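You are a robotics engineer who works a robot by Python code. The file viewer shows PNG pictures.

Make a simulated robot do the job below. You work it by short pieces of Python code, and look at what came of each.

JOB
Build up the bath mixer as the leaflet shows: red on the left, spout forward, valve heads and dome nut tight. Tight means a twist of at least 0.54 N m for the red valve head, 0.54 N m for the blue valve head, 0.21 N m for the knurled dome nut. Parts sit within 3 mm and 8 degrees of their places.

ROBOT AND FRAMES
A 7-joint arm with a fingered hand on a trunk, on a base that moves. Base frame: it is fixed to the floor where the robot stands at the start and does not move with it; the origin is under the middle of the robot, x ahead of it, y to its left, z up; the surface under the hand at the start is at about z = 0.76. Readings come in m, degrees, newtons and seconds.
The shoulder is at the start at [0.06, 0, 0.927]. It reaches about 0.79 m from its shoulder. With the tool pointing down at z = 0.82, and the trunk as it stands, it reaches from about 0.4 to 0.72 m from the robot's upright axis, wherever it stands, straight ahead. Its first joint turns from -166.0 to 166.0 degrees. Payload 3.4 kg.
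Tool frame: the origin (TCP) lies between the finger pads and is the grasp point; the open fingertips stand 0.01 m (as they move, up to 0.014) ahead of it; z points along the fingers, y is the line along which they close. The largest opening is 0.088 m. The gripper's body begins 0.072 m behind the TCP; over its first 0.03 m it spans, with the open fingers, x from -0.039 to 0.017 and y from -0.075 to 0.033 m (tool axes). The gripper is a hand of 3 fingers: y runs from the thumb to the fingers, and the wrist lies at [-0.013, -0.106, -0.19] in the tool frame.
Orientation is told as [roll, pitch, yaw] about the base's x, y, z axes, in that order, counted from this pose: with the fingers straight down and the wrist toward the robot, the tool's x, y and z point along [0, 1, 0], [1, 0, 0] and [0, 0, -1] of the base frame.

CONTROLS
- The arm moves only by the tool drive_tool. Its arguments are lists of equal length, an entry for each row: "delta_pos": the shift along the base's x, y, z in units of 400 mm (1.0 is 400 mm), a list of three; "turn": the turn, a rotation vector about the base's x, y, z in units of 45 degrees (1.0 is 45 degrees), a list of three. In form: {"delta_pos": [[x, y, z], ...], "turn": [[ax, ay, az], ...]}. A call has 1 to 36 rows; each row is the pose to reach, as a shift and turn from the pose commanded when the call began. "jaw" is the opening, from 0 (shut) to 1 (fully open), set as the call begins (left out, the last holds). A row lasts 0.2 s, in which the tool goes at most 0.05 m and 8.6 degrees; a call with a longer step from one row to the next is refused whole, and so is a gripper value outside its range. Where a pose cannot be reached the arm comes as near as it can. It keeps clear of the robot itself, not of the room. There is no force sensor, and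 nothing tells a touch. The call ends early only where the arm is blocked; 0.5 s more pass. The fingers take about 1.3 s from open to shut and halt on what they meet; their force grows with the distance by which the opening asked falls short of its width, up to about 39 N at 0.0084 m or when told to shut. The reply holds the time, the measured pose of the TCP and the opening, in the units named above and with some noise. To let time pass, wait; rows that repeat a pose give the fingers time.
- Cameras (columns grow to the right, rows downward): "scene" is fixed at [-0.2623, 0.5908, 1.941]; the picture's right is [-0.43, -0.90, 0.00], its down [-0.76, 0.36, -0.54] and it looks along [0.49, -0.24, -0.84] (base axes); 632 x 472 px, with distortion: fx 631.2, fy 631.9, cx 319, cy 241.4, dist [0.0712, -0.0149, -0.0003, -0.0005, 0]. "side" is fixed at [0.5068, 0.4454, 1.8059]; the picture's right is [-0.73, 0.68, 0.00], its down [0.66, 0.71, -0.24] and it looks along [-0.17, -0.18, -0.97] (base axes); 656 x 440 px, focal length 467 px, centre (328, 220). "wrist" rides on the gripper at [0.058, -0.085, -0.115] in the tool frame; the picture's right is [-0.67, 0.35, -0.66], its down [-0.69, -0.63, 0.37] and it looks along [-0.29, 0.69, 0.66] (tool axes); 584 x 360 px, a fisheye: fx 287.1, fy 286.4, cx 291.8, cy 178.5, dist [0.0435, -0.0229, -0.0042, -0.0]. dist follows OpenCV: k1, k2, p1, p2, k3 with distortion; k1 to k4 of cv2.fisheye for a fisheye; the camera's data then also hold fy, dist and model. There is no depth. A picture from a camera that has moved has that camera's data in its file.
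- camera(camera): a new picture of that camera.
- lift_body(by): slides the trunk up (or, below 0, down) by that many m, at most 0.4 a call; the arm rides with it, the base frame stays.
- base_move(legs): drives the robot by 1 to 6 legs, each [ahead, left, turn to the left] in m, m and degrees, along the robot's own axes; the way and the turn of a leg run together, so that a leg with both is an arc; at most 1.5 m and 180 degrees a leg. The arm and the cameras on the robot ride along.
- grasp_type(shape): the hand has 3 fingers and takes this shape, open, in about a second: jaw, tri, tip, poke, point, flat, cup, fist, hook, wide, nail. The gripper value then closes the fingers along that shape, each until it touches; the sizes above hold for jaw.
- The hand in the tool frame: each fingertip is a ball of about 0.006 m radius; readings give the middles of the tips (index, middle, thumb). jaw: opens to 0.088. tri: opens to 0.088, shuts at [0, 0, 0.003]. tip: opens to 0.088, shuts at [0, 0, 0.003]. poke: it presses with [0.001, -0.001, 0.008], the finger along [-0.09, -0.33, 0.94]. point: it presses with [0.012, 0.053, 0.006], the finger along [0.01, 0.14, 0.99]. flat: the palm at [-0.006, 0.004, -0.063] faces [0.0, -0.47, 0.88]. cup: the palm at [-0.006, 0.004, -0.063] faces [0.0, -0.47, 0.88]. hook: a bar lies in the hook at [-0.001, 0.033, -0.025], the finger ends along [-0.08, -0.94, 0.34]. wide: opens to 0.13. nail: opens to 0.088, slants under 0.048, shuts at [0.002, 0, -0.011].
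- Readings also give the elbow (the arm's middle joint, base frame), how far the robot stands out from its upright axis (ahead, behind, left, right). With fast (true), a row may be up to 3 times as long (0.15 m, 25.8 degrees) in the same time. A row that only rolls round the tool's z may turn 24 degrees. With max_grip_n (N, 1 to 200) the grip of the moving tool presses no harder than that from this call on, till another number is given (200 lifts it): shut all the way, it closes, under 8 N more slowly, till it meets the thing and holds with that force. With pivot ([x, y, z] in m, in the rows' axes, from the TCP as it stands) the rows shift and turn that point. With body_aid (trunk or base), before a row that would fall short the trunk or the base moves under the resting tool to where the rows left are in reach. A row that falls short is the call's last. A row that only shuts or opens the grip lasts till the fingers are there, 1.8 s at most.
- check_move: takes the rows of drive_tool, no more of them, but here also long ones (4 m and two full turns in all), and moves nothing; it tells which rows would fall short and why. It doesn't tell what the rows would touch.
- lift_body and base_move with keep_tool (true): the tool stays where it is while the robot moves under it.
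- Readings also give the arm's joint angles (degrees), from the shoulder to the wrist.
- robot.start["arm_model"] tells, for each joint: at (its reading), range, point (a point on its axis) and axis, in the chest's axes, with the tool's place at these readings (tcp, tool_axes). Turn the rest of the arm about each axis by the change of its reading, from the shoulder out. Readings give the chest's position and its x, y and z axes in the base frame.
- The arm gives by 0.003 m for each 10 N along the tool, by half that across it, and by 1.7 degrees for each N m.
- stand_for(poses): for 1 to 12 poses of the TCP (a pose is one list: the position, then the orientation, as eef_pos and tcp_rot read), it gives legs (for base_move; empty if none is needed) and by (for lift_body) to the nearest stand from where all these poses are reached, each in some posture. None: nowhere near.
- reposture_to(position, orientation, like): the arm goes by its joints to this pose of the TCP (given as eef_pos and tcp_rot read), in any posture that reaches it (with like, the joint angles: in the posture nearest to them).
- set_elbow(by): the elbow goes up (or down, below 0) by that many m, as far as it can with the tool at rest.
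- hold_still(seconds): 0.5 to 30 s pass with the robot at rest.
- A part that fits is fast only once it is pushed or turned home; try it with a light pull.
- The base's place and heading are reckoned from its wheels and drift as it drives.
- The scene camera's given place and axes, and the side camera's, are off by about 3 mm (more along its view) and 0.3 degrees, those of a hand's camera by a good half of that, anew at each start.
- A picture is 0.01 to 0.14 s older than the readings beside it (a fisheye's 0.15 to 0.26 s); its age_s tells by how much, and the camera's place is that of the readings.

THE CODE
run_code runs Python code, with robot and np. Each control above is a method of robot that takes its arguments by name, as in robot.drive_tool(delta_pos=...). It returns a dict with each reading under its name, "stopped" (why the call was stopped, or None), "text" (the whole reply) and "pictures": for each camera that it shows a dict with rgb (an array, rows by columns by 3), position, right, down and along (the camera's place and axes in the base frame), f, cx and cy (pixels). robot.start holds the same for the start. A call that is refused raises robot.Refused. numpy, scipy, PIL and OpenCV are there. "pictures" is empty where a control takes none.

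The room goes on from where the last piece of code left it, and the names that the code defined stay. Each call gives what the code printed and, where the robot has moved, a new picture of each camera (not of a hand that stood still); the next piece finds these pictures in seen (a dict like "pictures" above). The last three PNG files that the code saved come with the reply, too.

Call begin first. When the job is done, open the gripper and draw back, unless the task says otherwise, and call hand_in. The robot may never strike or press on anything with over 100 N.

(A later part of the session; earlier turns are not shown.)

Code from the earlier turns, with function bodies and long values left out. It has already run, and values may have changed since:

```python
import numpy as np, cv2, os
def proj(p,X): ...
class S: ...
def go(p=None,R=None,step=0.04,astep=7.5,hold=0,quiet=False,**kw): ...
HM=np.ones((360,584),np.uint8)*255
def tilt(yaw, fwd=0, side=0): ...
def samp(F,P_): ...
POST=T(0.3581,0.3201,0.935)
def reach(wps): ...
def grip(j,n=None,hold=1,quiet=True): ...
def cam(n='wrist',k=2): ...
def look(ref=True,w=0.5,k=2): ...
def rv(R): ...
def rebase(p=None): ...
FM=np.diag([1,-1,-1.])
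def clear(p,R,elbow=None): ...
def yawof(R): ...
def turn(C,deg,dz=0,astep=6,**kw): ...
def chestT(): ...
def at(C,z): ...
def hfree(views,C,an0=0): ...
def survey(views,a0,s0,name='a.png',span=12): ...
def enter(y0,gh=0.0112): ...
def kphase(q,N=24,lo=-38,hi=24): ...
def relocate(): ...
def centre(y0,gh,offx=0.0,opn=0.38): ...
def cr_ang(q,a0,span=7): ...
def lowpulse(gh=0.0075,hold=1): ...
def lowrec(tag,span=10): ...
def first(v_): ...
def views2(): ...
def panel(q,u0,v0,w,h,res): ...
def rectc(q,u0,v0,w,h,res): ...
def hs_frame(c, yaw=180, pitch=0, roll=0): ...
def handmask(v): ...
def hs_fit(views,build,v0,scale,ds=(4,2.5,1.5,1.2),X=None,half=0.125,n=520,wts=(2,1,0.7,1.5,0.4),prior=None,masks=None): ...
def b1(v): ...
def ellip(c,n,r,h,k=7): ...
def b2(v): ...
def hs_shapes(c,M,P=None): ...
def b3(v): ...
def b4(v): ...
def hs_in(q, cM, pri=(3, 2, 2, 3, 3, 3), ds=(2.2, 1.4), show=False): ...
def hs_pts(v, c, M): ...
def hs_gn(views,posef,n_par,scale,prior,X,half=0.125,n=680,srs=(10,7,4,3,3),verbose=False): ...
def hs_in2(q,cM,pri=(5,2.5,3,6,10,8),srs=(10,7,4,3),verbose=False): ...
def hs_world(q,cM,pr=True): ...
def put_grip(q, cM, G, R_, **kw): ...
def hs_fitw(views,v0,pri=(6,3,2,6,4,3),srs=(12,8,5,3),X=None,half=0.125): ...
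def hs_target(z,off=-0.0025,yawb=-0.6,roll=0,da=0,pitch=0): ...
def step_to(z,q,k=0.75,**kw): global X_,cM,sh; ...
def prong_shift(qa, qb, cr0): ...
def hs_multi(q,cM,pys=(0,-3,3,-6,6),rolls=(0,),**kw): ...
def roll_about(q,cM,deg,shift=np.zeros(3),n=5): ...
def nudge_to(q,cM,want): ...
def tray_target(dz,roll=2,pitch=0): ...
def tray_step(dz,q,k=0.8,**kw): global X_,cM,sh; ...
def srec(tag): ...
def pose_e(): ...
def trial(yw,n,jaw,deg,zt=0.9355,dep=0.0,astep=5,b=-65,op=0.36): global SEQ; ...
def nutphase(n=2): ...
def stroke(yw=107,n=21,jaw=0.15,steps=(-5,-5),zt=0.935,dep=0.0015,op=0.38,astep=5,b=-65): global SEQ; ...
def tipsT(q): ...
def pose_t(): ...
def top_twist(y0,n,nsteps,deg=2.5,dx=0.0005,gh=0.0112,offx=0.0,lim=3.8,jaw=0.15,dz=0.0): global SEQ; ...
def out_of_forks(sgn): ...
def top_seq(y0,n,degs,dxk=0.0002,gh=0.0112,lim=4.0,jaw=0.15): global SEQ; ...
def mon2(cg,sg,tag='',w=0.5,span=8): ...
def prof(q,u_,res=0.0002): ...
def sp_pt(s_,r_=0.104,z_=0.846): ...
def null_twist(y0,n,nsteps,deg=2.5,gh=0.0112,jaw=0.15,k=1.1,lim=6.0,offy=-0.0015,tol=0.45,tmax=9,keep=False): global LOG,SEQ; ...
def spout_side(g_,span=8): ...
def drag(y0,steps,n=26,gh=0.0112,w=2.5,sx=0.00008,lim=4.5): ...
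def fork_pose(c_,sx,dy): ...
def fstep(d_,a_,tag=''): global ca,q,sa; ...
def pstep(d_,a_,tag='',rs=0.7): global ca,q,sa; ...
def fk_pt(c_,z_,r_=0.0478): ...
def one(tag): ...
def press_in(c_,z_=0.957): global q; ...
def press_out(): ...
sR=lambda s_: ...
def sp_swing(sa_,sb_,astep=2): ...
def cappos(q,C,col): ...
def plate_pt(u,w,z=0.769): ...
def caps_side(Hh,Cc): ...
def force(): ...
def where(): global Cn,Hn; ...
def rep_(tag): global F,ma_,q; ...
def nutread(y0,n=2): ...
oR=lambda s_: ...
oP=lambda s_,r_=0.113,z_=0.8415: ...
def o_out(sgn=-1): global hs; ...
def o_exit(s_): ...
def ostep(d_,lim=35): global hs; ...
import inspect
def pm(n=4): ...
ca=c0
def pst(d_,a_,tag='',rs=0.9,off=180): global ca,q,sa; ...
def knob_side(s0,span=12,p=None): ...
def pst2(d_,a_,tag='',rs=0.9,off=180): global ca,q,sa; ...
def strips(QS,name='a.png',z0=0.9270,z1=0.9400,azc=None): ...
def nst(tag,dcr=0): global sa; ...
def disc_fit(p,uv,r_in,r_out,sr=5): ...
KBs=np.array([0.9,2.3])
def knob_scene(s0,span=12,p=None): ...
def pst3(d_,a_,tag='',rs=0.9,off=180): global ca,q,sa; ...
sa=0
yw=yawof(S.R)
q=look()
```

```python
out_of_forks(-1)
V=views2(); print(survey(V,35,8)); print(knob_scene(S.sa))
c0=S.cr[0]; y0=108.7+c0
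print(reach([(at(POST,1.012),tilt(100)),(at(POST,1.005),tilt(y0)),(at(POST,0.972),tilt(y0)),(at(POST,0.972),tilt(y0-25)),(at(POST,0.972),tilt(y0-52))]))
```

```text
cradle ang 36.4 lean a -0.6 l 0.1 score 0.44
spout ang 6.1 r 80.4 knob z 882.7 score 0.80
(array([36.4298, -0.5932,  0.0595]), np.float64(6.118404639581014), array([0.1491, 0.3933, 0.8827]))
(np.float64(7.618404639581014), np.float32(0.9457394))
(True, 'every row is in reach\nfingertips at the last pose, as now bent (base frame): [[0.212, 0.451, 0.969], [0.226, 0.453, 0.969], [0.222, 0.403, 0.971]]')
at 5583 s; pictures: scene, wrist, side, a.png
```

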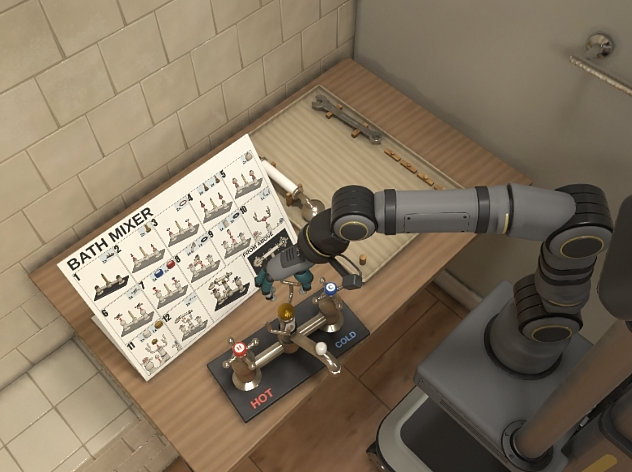

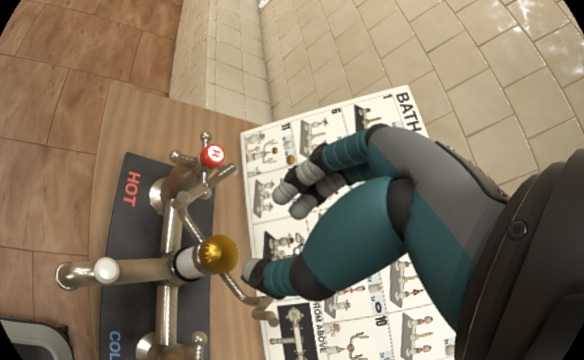

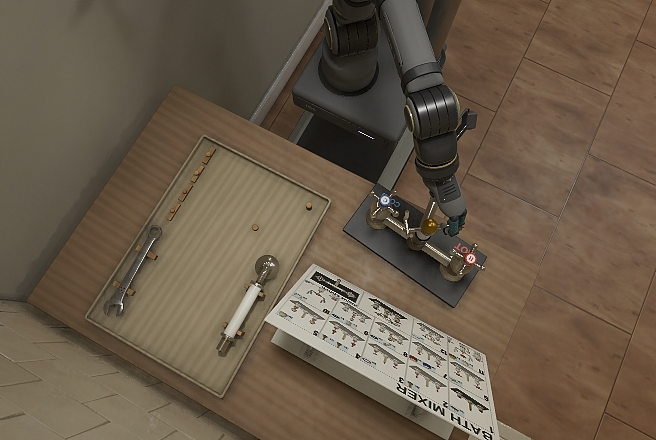

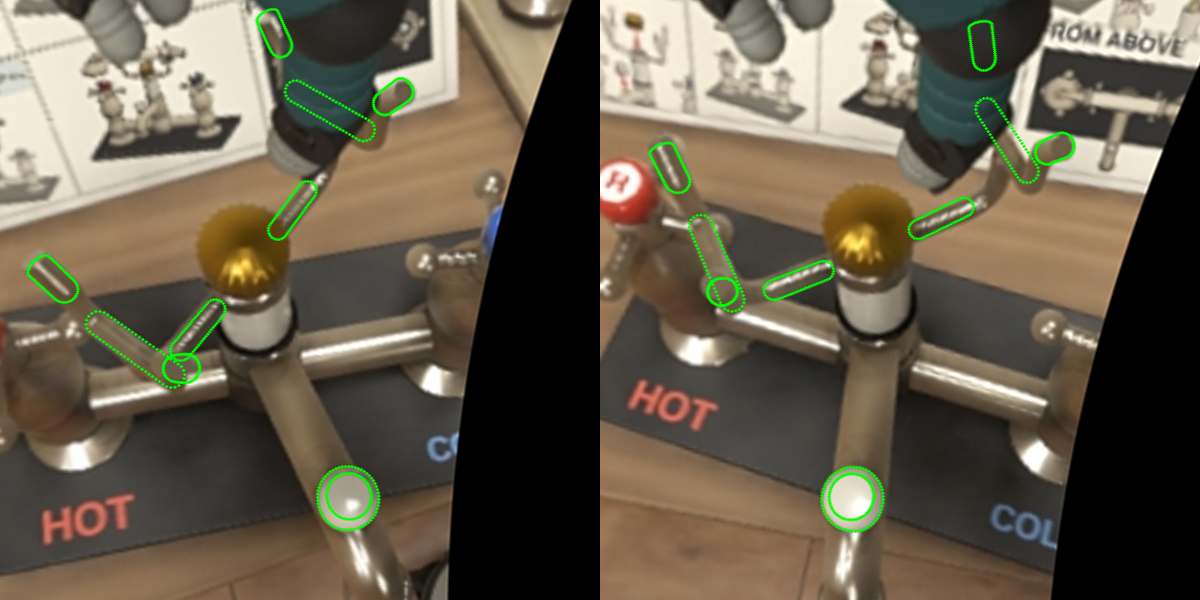

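```python
go(at(S.p,1.018),S.R,step=0.02,quiet=True); grip(0.96,n=200)
go(at(POST,1.010),tilt(70),quiet=True); q=look(); rebase(q)
go(at(POST,1.005),tilt(y0),quiet=True)
go(at(POST,0.972),tilt(y0),step=0.01,quiet=True)
sa=7.6; pst3(0,1,'in',off=0)
go(at(POST,0.972)+tilt(y0)@np.array([0.003,0,0]),tilt(y0-3.6),quiet=True); pst3(0,1,'off',off=3)
for i in range(7):
    ft=pst3(-5,2.5,'cw',rs=0.3,off=4)
    if S.last['stopped']: break
```

```text
in yaw 145.1 lm 15 rot [-0.21 -0.07 -0.09] e [-0.8  1.8 -1.8] z 973.8 | cradle 36.9 (0.42) spout side 6.1 (0.88) scene 8.1 (0.93) phase 1.3 (0.011) | tips x [ 7.6 -7.1 -0.4] y [ 48.2  48.3 -49.3] 
off yaw 141.5 lm 27 rot [-0.12  0.06 -0.31] e [-1.3  1.4 -2. ] z 974.0 | cradle 33.8 (0.45) spout side 5.8 (0.85) scene 7.8 (0.93) phase 1.2 (0.010) | tips x [ 7.6 -7.1 -0.4] y [ 48.2  48.3 -49.3] 
cw yaw 136.5 lm 38 rot [-0.05  0.05 -0.31] e [-0.9  1.9 -1.7] z 973.7 | cradle 32.3 (0.45) spout side 4.8 (0.70) scene 6.6 (0.90) phase -1.9 (0.013) | tips x [ 7.6 -7.1 -0.4] y [ 48.2  48.3 -49.3] 
cw yaw 131.5 lm 44 rot [ 0.05 -0.03 -0.38] e [-0.6  1.5 -0.7] z 972.7 | cradle 26.3 (0.49) spout side 1.3 (0.59) scene 5.1 (0.89) phase -6.5 (0.014) | tips x [ 7.6 -7.1  0.3] y [ 48.2  48.3 -48.7] 
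cw yaw 126.5 lm 41 rot [-0.1   0.12 -0.23] e [-0.1  1.1 -0.5] z 972.5 | cradle 21.1 (0.50) spout side 0.3 (0.58) scene 3.8 (0.90) phase 2.4 (0.012) | tips x [ 7.6 -7.1  0.5] y [ 48.2  48.3 -49.1] 
cw yaw 121.5 lm 38 rot [ 0.06  0.13 -0.32] e [-0.1  1.1 -0.6] z 972.6 | cradle 17.6 (0.51) spout side -0.7 (0.53) scene 2.1 (0.91) phase -2.1 (0.015) | tips x [ 7.6 -7.1 -0.9] y [ 48.2  48.3 -49.4] 
cw yaw 116.5 lm 37 rot [ 0.28  0.12 -0.41] e [ 0.2  1.1 -0.8] z 972.8 | cradle 13.1 (0.51) spout side -1.4 (0.44) scene 0.8 (0.90) phase -7.0 (0.025) | tips x [ 7.6 -7.1 -0.9] y [ 48.2  48.3 -49.4] 
cw yaw 111.5 lm 36 rot [ 0.18  0.19 -0.09] e [ 0.3  0.7 -1.5] z 973.5 | cradle 8.1 (0.47) spout side -1.4 (0.35) scene -0.4 (0.89) phase 3.0 (0.026) | tips x [ 7.6 -7.1 -0.9] y [ 48.2  48.3 -49.4] 
cw yaw 106.5 lm 35 rot [-0.05  0.05 -0.32] e [ 1.   0.7 -1.4] z 973.4 | cradle 2.1 (0.51) spout side 0.6 (0.23) scene -1.7 (0.89) phase -1.5 (0.021) | tips x [ 7.6 -7.1 -0.6] y [ 48.2  48.3 -48.9]
at 5606 s; pictures: scene, wrist, side
```

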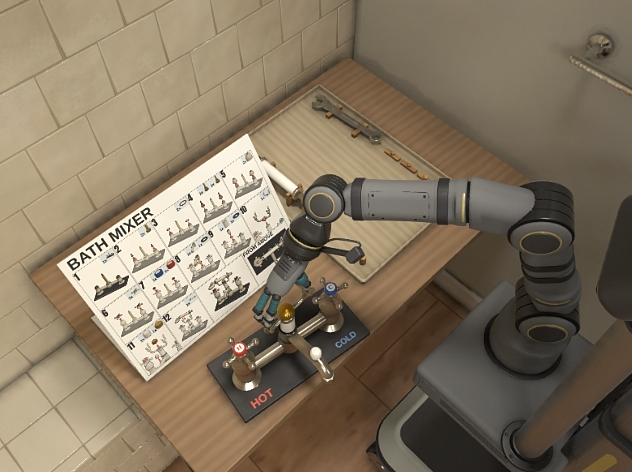

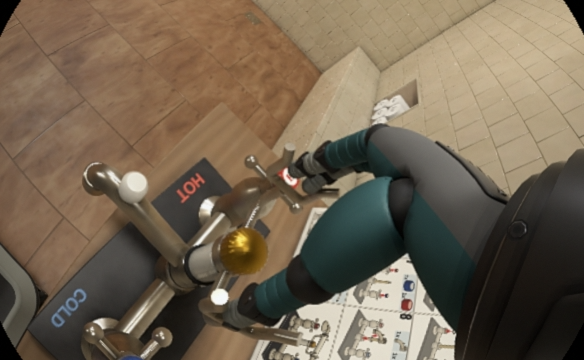

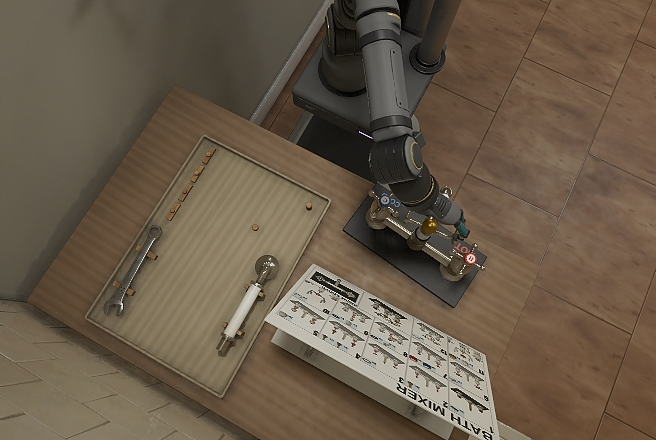

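```python
for i in range(4):
    ft=pst3(-2.2,1.1,'cw',rs=0.3,off=4)
    if S.last['stopped']: break
```

```text
cw yaw 104.3 lm 34 rot [ 0.19  0.07 -0.51] e [ 0.9  0.5 -1.1] z 973.1 | cradle 0.4 (0.47) spout side 0.2 (0.21) scene -2.6 (0.87) phase -1.7 (0.024) | tips x [ 7.6 -7.1 -0.9] y [ 48.2  48.3 -49.2] 
cw yaw 102.1 lm 33 rot [ 0.02  0.31 -0.39] e [ 1.   1.3 -1.5] z 973.5 | cradle -1.3 (0.48) spout side -8.2 (0.15) scene -4.5 (0.86) phase -1.7 (0.027) | tips x [ 7.6 -7.1 -1.1] y [ 48.2  48.3 -48.8] 
cw yaw 99.9 lm 35 rot [-0.23 -0.08 -0.25] e [ 0.9  0.6 -1.1] z 973.1 | cradle -3.3 (0.49) spout side 0.1 (0.18) scene -6.9 (0.87) phase -1.5 (0.024) | tips x [ 7.6 -7.1  0. ] y [ 48.2  48.3 -49.4] 
cw yaw 97.7 lm 30 rot [ 0.04 -0.11 -0.1 ] e [ 1.2  0.8 -0.8] z 972.8 | cradle -6.0 (0.51) spout side -0.3 (0.10) scene -9.5 (0.86) phase -2.0 (0.025) | tips x [ 7.6 -7.1 -1.9] y [ 48.2  48.3 -48.9]
at 5612 s; pictures: scene, wrist, side
```

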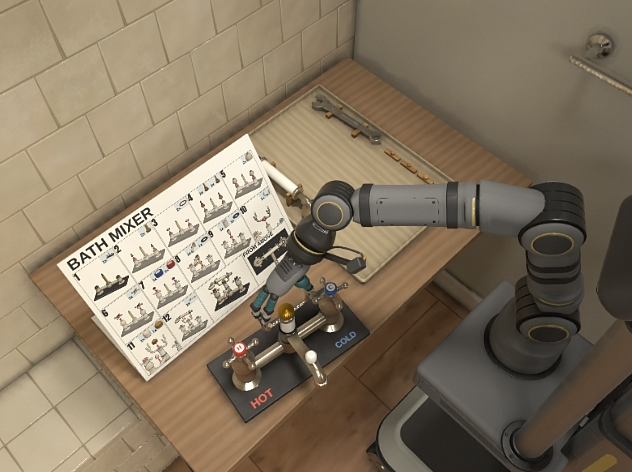

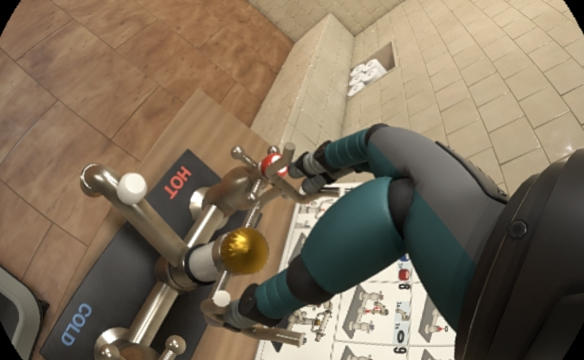

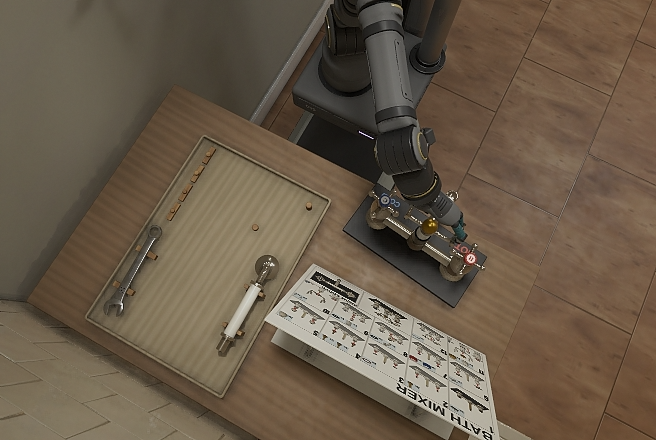

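```python
out_of_forks(-1)
qs=relocate()
V=views2(); cr_,sa_,_=survey(V,-6,-10); print('rel cradle %.1f spout %.1f'%(cr_[0]-S.MA,sa_-S.MA)); print(knob_scene(S.sa))
S.cra=cr_[0]; q,ph=nutread(48)
```

```text
view 84 plate marks 18
view 37 plate marks 17
view 122 plate marks 17
shift a,l mm [ 0.16 -0.14] rot 0.03 med res 0.26
post [0.3474 0.3331 0.935 ] from start [-10.7  13.   -0. ] MA -7.81
cradle ang -5.1 lean a -0.2 l 0.8 score 0.50
spout ang -11.1 r 80.2 knob z 882.3 score 0.81
rel cradle 2.7 spout -3.3
(np.float64(-9.858549969663837), np.float32(0.8971492))
open: nut z 927.12 x 0.1 s 0.50
nut phase [-1.39 -1.27 -1.22] => 0.39 deg short of the old stop
at 5632 s; pictures: scene, wrist, side, a.png
```

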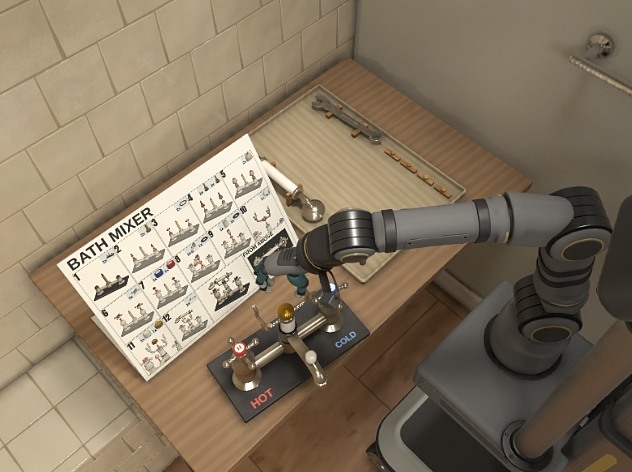

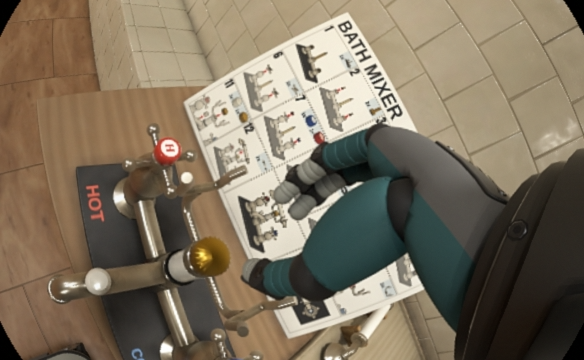

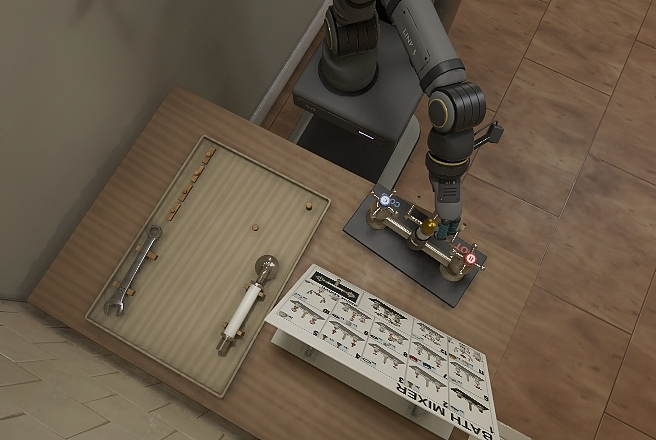

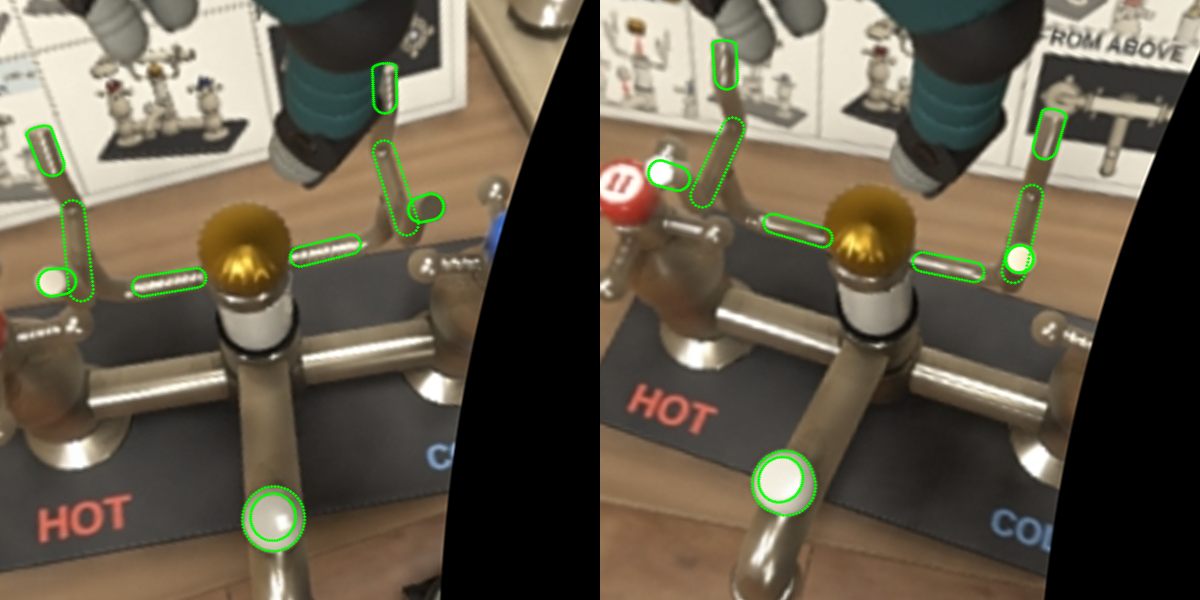

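```python
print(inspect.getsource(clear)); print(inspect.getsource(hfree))
print(type(HM), getattr(HM,'shape',None), type(FM))
s0=-11.1
for ln,z_ in [(-15,0.848),(-20,0.845),(-25,0.843),(-30,0.8415)]:
    w=[(sp_pt(s0,0.10,1.03),tilt(108.7+s0,0,0)),(sp_pt(s0,0.125,0.95),tilt(108.7+s0,0,ln/2)),(sp_pt(s0,0.122,0.89),tilt(108.7+s0,0,ln)),(sp_pt(s0,0.113,z_),tilt(108.7+s0,0,ln)),(sp_pt(s0+14,0.113,z_),tilt(108.7+s0+14,0,ln))]
    print(ln,reach(w))
print(S.last['joint angles'])
```

```text
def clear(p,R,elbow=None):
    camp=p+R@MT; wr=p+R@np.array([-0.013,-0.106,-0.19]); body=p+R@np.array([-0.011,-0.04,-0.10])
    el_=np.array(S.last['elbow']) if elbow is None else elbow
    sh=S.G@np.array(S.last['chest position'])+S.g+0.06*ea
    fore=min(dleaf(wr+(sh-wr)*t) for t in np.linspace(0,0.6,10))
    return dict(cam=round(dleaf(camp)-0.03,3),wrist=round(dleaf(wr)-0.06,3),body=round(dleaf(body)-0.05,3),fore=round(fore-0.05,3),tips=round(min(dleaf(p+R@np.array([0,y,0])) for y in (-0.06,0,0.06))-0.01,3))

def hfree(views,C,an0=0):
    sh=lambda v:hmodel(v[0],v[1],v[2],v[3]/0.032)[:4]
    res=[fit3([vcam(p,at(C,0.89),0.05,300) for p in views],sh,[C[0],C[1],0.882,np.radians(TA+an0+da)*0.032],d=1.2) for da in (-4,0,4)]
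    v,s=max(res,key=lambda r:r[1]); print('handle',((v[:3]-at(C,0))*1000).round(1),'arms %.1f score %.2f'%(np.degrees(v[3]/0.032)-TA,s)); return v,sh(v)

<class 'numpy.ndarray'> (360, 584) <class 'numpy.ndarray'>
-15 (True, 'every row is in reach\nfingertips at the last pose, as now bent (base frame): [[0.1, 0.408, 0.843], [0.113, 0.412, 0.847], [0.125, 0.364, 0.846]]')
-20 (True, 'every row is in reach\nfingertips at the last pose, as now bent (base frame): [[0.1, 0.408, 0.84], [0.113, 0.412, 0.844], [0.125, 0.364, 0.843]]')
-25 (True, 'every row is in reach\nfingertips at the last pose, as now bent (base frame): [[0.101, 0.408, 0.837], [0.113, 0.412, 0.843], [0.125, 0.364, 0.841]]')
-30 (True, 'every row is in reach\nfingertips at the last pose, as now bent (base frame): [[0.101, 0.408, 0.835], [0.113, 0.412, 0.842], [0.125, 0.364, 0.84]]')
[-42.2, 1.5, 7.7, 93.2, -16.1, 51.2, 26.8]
at 5632 s; pictures: scene, wrist, side
```

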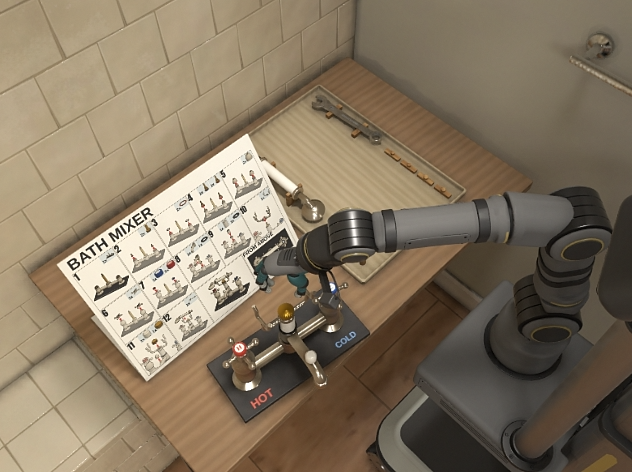

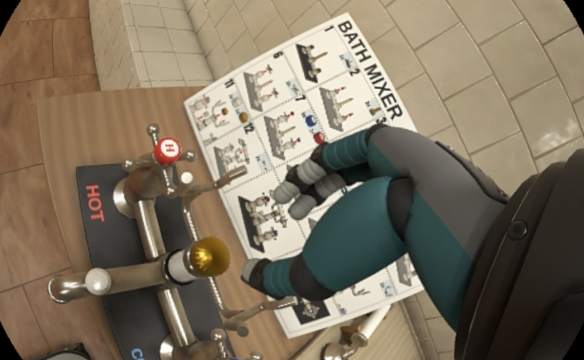

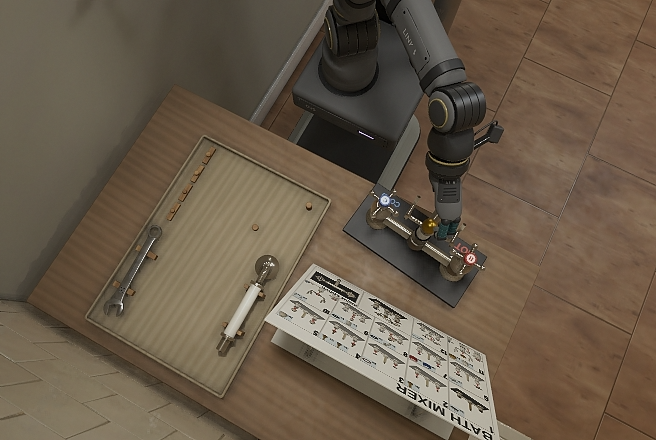

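```python
oP=lambda s_,r_=0.113,z_=0.843:sp_pt(s_,r_,z_)
oR=lambda s_:tilt(108.7+s_,0,-25)
s0=-11.1
grip(0.56,n=200)
go(at(POST,1.03),tilt(70),quiet=True); q=look(); rebase(q)
go(sp_pt(s0,0.10,1.03),tilt(108.7+s0,0,0),quiet=True)
go(sp_pt(s0,0.125,0.95),tilt(108.7+s0,0,-12),step=0.025,quiet=True)
go(sp_pt(s0,0.122,0.895),oR(s0),step=0.02,quiet=True)
q=look(); print(q['nlm'],q['rms'],S.R.T@(q['tool'][0]-S.p)*1000, S.last['joint angles'],chestT())
print(knob_scene(-10),knob_side(-11))
```

```text
16 0.025408769839941673 [ 0.8897 -0.1462 -1.1248] [-39.3, -8.1, 27.4, 127.9, -28.0, 19.4, 4.1] [-0.0297 -0.0001  0.9407]
(np.float64(-9.75), np.float32(0.76784563)) (np.float64(-11.75), np.float32(0.82126445))
at 5640 s; pictures: scene, wrist, side
```

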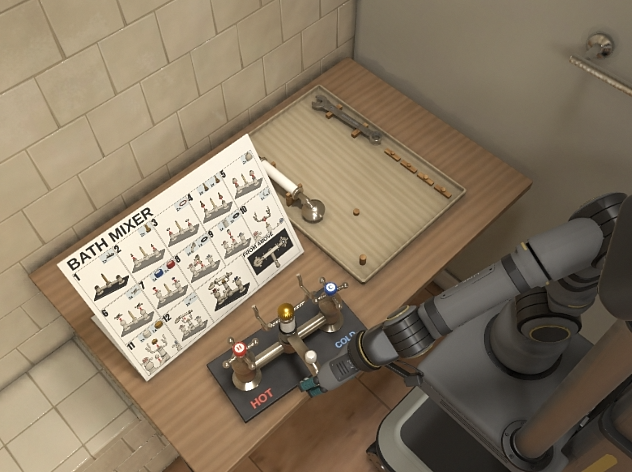

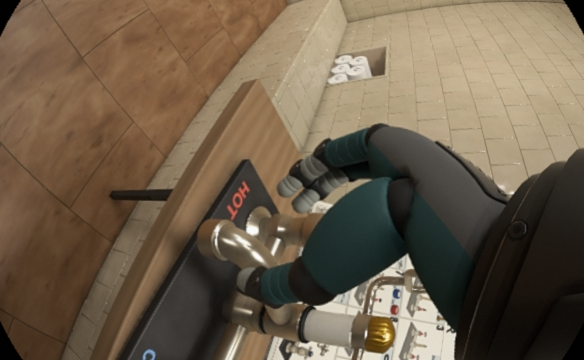

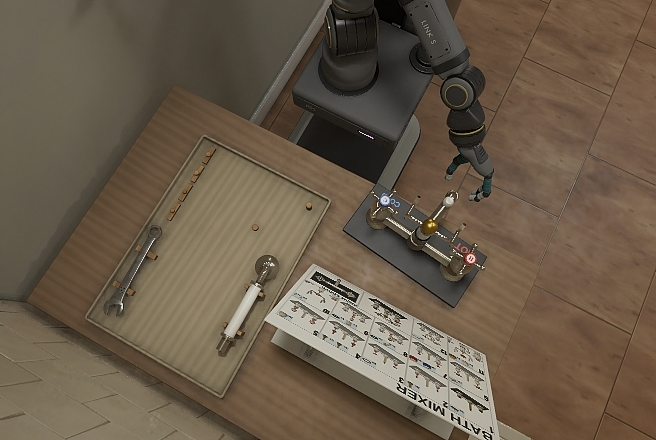

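```python
go(oP(s0,0.116,0.86),oR(s0),step=0.012,quiet=True); go(oP(s0),oR(s0),step=0.008,quiet=True)
hs=s0
Fb=np.mean([force()[1] for _ in range(3)],0); print(Fb, 'MA',where())
def ost(d_):
    ok=ostep(d_,lim=28); print('   knob scene %.1f (%.2f) side %.1f (%.2f)'%(knob_scene(-7,8)+knob_side(-8,8))); return ok
for d_ in [0.01,4,2]:
    if not ost(d_): break
```

```text
[16.5171 -6.0886 -0.1897] MA -7.484709350687993
hand -11.1 F [-12.   5.  -2.] MA -7.6 cold [0.3347 0.2344] hot [0.3611 0.4322] [[7, 30, 3], [-6, 30, 3], [-1, -31, 2]] 
   knob scene -9.8 (0.82) side -11.8 (0.84)
hand -7.1 F [-11.  -2.   1.] MA -7.5 cold [0.3347 0.2345] hot [0.3611 0.4335] [[7, 30, 3], [-6, 30, 3], [-1, -31, 2]] 
   knob scene -9.8 (0.84) side -11.8 (0.85)
hand -5.1 F [-15. -10.  -3.] MA -7.5 cold [0.3347 0.2343] hot [0.3608 0.4328] [[7, 30, 3], [-6, 30, 3], [-1, -31, 2]] 
   knob scene -9.8 (0.85) side -11.8 (0.83)
at 5647 s; pictures: scene, wrist, side
```

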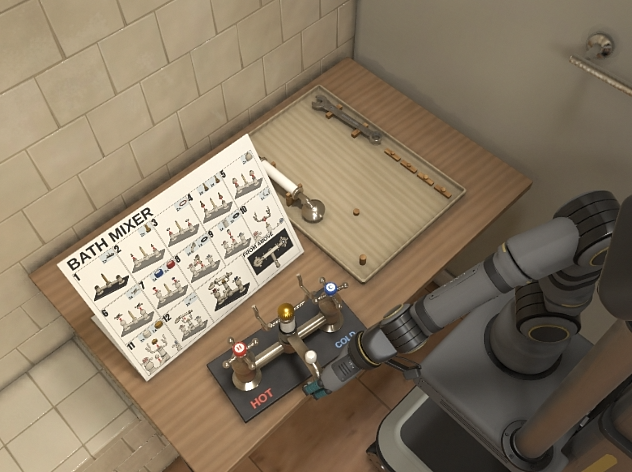

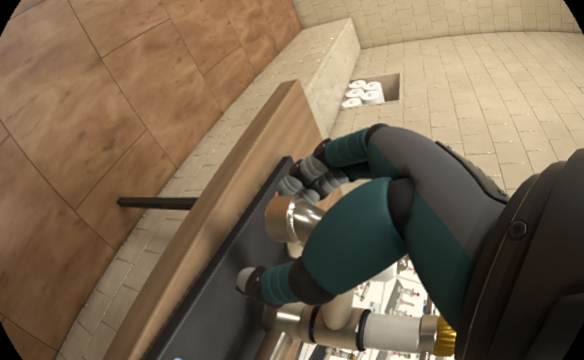

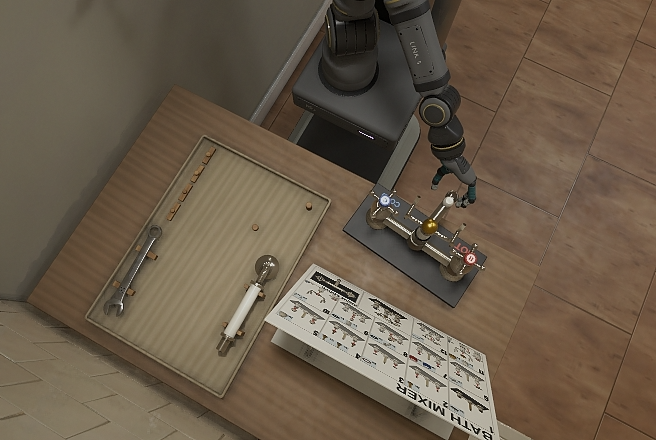

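```python
Fb=Fb+np.array([-12,2,-1])
for i in range(7):
    ok=ostep(1.5,lim=32); k1=knob_scene(-7,8); k2=knob_side(-8,8); print('   knob scene %.1f (%.2f) side %.1f (%.2f)'%(k1+k2))
    d_=((k1[0]+9.8)+(k2[0]+11.8))/2
    if not ok or d_>5.9: break
print(d_)
```

```text
hand -3.6 F [-2. -4.  3.] MA -7.3 cold [0.3347 0.2344] hot [0.3601 0.4324] [[7, 30, 2], [-7, 31, 3], [-1, -31, 2]] 
   knob scene -9.8 (0.84) side -11.8 (0.84)
hand -2.1 F [-5. -6.  2.] MA -7.6 cold [0.3346 0.2344] hot [0.3613 0.4333] [[8, 31, 4], [-7, 32, 3], [-1, -31, 2]] 
   knob scene -8.8 (0.85) side -10.8 (0.84)
hand -0.6 F [-0. -2. -3.] MA -7.5 cold [0.3347 0.2343] hot [0.3611 0.4337] [[7, 31, 3], [-8, 30, 3], [-1, -31, 2]] 
   knob scene -7.8 (0.85) side -8.5 (0.83)
hand 0.9 F [ 2. -9.  3.] MA -7.5 cold [0.3347 0.2341] hot [0.3608 0.434 ] [[7, 30, 4], [-8, 30, 2], [-1, -31, 2]] 
   knob scene -5.8 (0.86) side -8.0 (0.84)
hand 2.4 F [ 7. -4.  6.] MA -7.5 cold [0.3347 0.2342] hot [0.361  0.4339] [[8, 31, 5], [-7, 30, 4], [-1, -31, 2]] 
   knob scene -4.0 (0.85) side -6.8 (0.86)
hand 3.9 F [ 2. -4.  3.] MA -7.6 cold [0.3346 0.2343] hot [0.361  0.4325] [[8, 31, 5], [-8, 31, 4], [-1, -31, 2]] 
   knob scene -3.0 (0.85) side -4.0 (0.84)
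7.300000000000001
at 5656 s; pictures: scene, wrist, side
```

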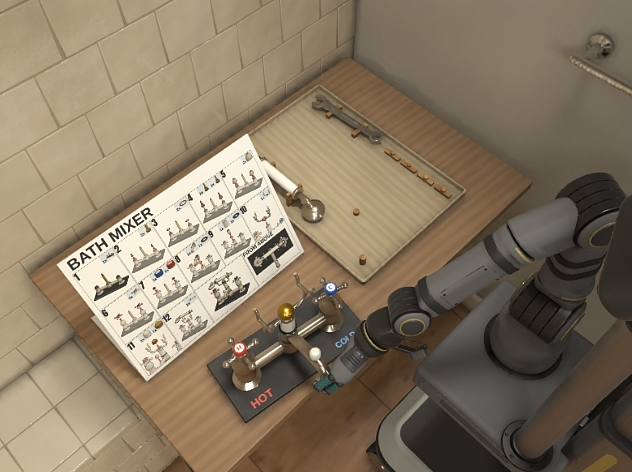

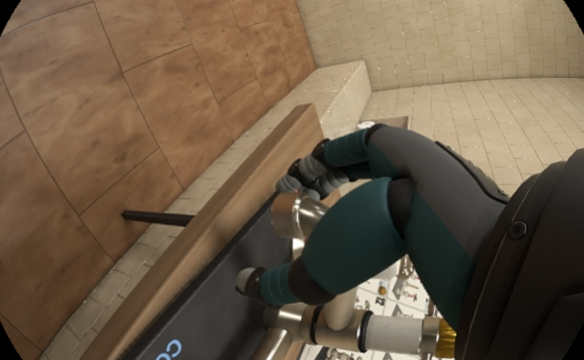

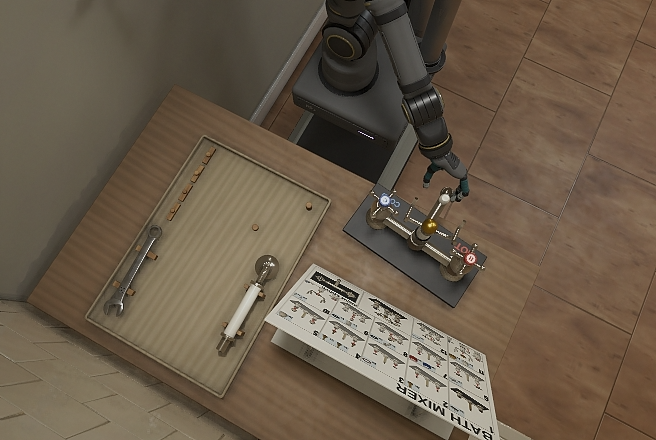

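```python
ostep(-6.5); print(S.last['joint angles'])
ex=[(oP(hs,0.116,0.86),oR(hs)),(oP(hs,0.12,0.895),oR(hs)),(oP(hs,0.12,0.95),tilt(108.7+hs,0,-12)),(oP(hs,0.10,1.03),tilt(108.7+hs,0,0)),(at(POST,1.03),tilt(70))]
ok,tx=reach(ex); print(ok,tx[:200])
if ok:
    for w_ in ex:
        go(*w_,step=0.02,quiet=True); print(S.last['joint angles'])
    grip(0.42,n=15)
    V=views2(); cr_,sa_,_=survey(V,2,-4); print('rel cradle %.1f spout %.1f'%(cr_[0]-S.MA,sa_-S.MA)); print(knob_scene(S.sa))
```

```text
hand -2.6 F [-1.  4.  2.] MA -7.6 cold [0.3347 0.2344] hot [0.3613 0.4334] [[8, 31, 5], [-8, 30, 4], [-1, -31, 2]] 
[-51.8, -4.5, 9.2, 136.0, -18.7, 5.3, -16.3]
True every row is in reach
fingertips at the last pose, as now bent (base frame): [[0.222, 0.461, 1.027], [0.237, 0.455, 1.028], [0.209, 0.4, 1.029]]
[-55.3, -7.0, 6.5, 135.0, -14.2, 8.8, -20.4]
[-54.9, -11.8, 7.1, 132.0, -6.3, 16.4, -27.8]
[-63.0, -11.9, -6.8, 119.4, 14.7, 36.1, -44.7]
[-60.6, -5.7, -13.5, 98.3, 25.4, 60.2, -48.0]
[-55.8, 1.9, -13.1, 90.2, 7.4, 51.4, -11.0]
cradle ang 1.2 lean a -0.2 l 1.0 score 0.47
spout ang -4.1 r 80.2 knob z 882.1 score 0.81
rel cradle 9.0 spout 3.7
(np.float64(-2.5798051677244267), np.float32(0.9102769))
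at 5670 s; pictures: scene, wrist, side, a.png
```

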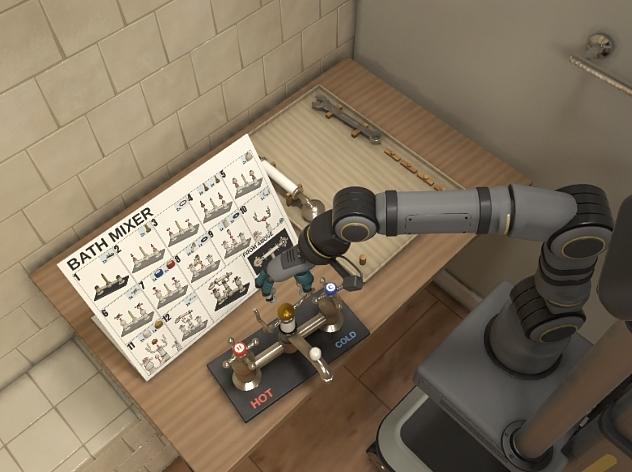

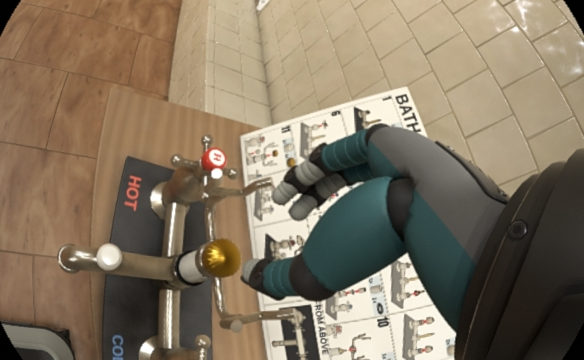

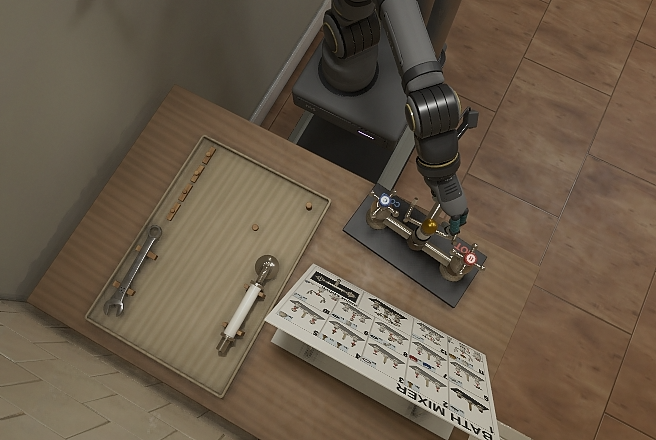

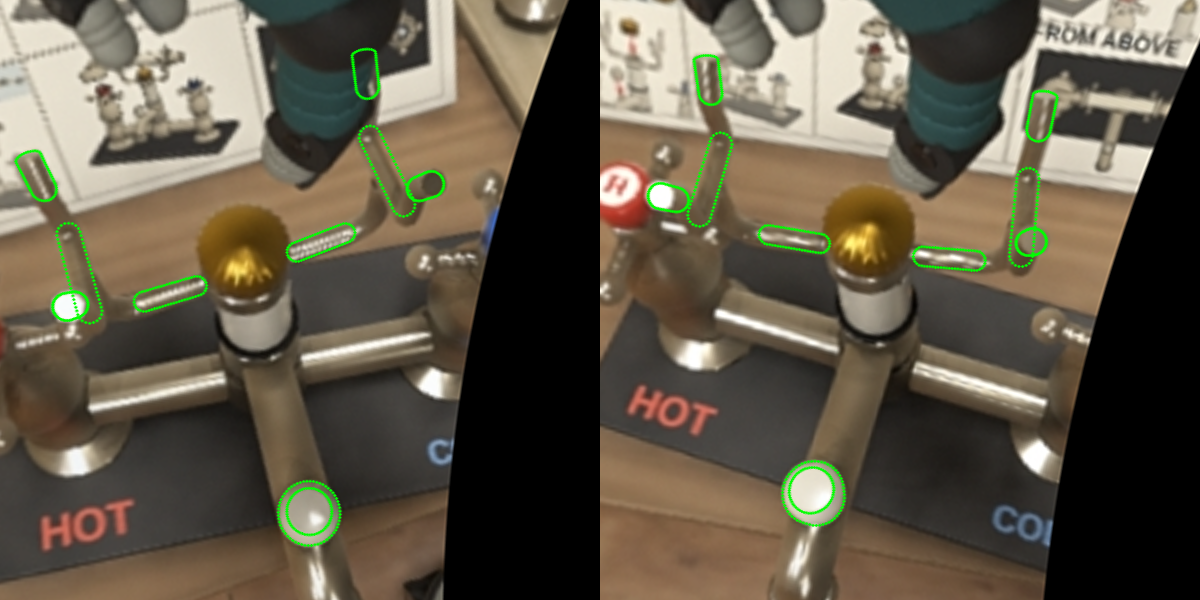

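```python
c0=cr_[0]; y0=108.7+c0
go(at(S.p,1.018),S.R,step=0.02,quiet=True); grip(0.96,n=200)
go(at(POST,1.010),tilt(70),quiet=True); q=look(); rebase(q)
go(at(POST,1.005),tilt(y0),quiet=True)
go(at(POST,0.972),tilt(y0),step=0.01,quiet=True)
sa=-2.6; pst3(0,1,'in',off=0)
go(at(POST,0.972)+tilt(y0)@np.array([0.003,0,0]),tilt(y0-3.6),quiet=True); pst3(0,1,'off',off=3)
for i in range(8):
    ft=pst3(-1.5,1.5,'cw',rs=0.3,off=4)
    k_=knob_scene(-5,6)[0]
    if S.last['stopped'] or k_<-5.6 or ca<-7.3: break
```

```text
in yaw 109.9 lm 37 rot [ 0.23 -0.03 -0.16] e [-0.4  0.7  1. ] z 971.0 | cradle 2.9 (0.48) spout side -4.8 (0.44) scene -3.1 (0.87) phase 4.0 (0.023) | tips x [ 7.  -7.   0.4] y [ 47.8  48.1 -48.4] 
off yaw 106.3 lm 35 rot [ 0.33 -0.03 -0.27] e [-1.   0.4  0.7] z 971.3 | cradle -0.2 (0.50) spout side 0.2 (0.25) scene -3.1 (0.88) phase 3.9 (0.028) | tips x [ 7.  -7.   0.4] y [ 47.8  48.1 -48.4] 
cw yaw 104.8 lm 34 rot [ 0.35 -0.06 -0.07] e [-0.8  0.1  0.4] z 971.6 | cradle -1.4 (0.49) spout side -0.1 (0.23) scene -3.8 (0.88) phase 3.1 (0.026) | tips x [ 7.  -7.   0.4] y [ 47.8  48.1 -48.4] 
cw yaw 103.3 lm 33 rot [ 0.39 -0.15 -0.13] e [-0.2  0.9  0.7] z 971.3 | cradle 0.1 (0.47) spout side -7.2 (0.22) scene -4.8 (0.87) phase 2.1 (0.031) | tips x [ 7.  -7.  -0.2] y [ 47.8  48.1 -49.6] 
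cw yaw 101.8 lm 33 rot [ 0.51 -0.13 -0.2 ] e [-0.4  1.2  0.3] z 971.7 | cradle -0.9 (0.48) spout side -8.2 (0.22) scene -6.2 (0.89) phase 0.6 (0.029) | tips x [ 7.  -7.   0.8] y [ 47.8  48.1 -49.2]
at 5685 s; pictures: scene, wrist, side
```

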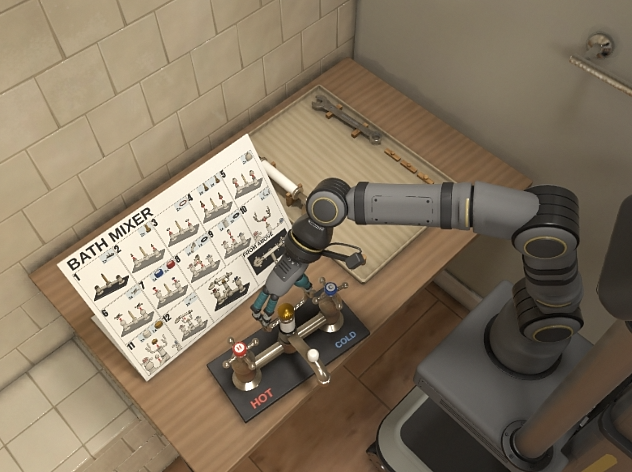

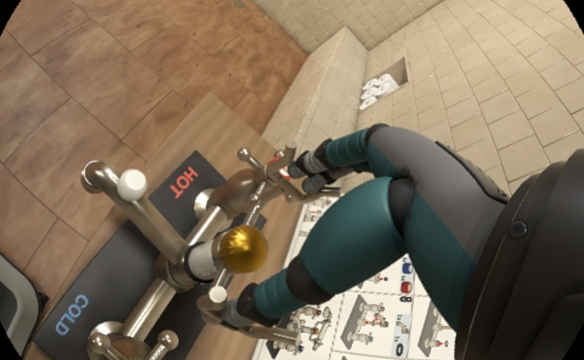

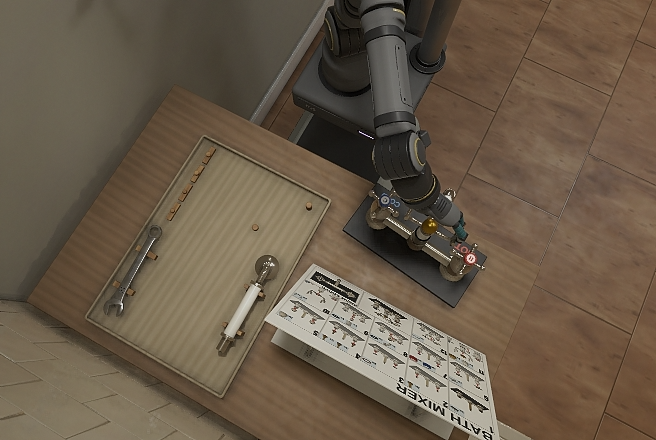

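```python
out_of_forks(-1)
V=views2(); cr_,sa_,_=survey(V,-2,-7); print('rel cradle %.1f spout %.1f'%(cr_[0]-S.MA,sa_-S.MA))
S.cra=cr_[0]; sa=sa_; y0=50
grip(0.40,n=15); q=enter(y0,0.0125); QS=[]
centre(y0,0.0112); nst('free')
grip(0.15,n=24,hold=3); nst('closed')
for i in range(5):
    turn(at(POST,0),-3,astep=1.5); e_,ft=nst('cw',-0.5)
    if abs(ft[2,0])>4.0: break
grip(0.40,hold=2); nst('open')
centre(y0,0.0112); nst('free')
```

```text
cradle ang -3.3 lean a -0.1 l 0.8 score 0.50
spout ang -8.3 r 80.1 knob z 882.5 score 0.82
rel cradle 4.5 spout -0.5
open: nut z 927.18 x 0.1 s 0.48
phase -0.1 (0.027) nut z 926.9 x 0.1 post in tool [-0.1  0.1 10.8]
free yaw 50.0 lag -0.32 e [ 0.1 -0.1  0.6] open 36.2 tips x [ 7.1 -7.6  0.2] | phase -0.1 (0.027) cradle -3.8 spout -8.2
closed yaw 50.0 lag -0.25 e [ 0.5 -0.6  0.3] open 21.1 tips x [ 6.7 -8.8  1.1] | phase -0.2 (0.039) cradle -4.5 spout -8.2
cw yaw 47.0 lag 0.05 e [ 0.7 -0.9  0.5] open 20.9 tips x [ 7.3 -8.8  0.5] | phase -0.7 (0.033) cradle -4.0 spout -8.3
cw yaw 44.0 lag -0.12 e [ 1.  -0.9  0.4] open 20.9 tips x [ 7.3 -8.1 -0.4] | phase -0.8 (0.033) cradle -3.3 spout -8.4
cw yaw 41.0 lag -0.21 e [ 1.3 -0.7  0.7] open 21.1 tips x [ 7.3 -8.1 -2. ] | phase -0.8 (0.027) cradle -3.3 spout -8.5
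cw yaw 38.0 lag 0.00 e [ 0.7 -0.9  1. ] open 21.4 tips x [ 8.  -8.1 -2. ] | phase -1.3 (0.022) cradle -4.3 spout -8.6
cw yaw 35.0 lag 0.28 e [ 1.1 -0.7  1. ] open 20.8 tips x [ 6.7 -8.1 -2. ] | phase -0.4 (0.016) cradle -4.0 spout -8.8
open yaw 35.0 lag -0.33 e [-1.   0.8  2.3] open 36.6 tips x [ 7.  -7.3  0. ] | phase -0.9 (0.021) cradle -5.0 spout -8.6
phase -0.8 (0.026) nut z 926.8 x 0.2 post in tool [-0.2  0.8 10.9]
free yaw 50.0 lag -0.26 e [ 0.1 -0.6  0.4] open 32.5 tips x [ 6.6 -6.7  0.4] | phase -0.9 (0.025) cradle -4.8 spout -8.3
at 5714 s; pictures: scene, wrist, side, a.png
```

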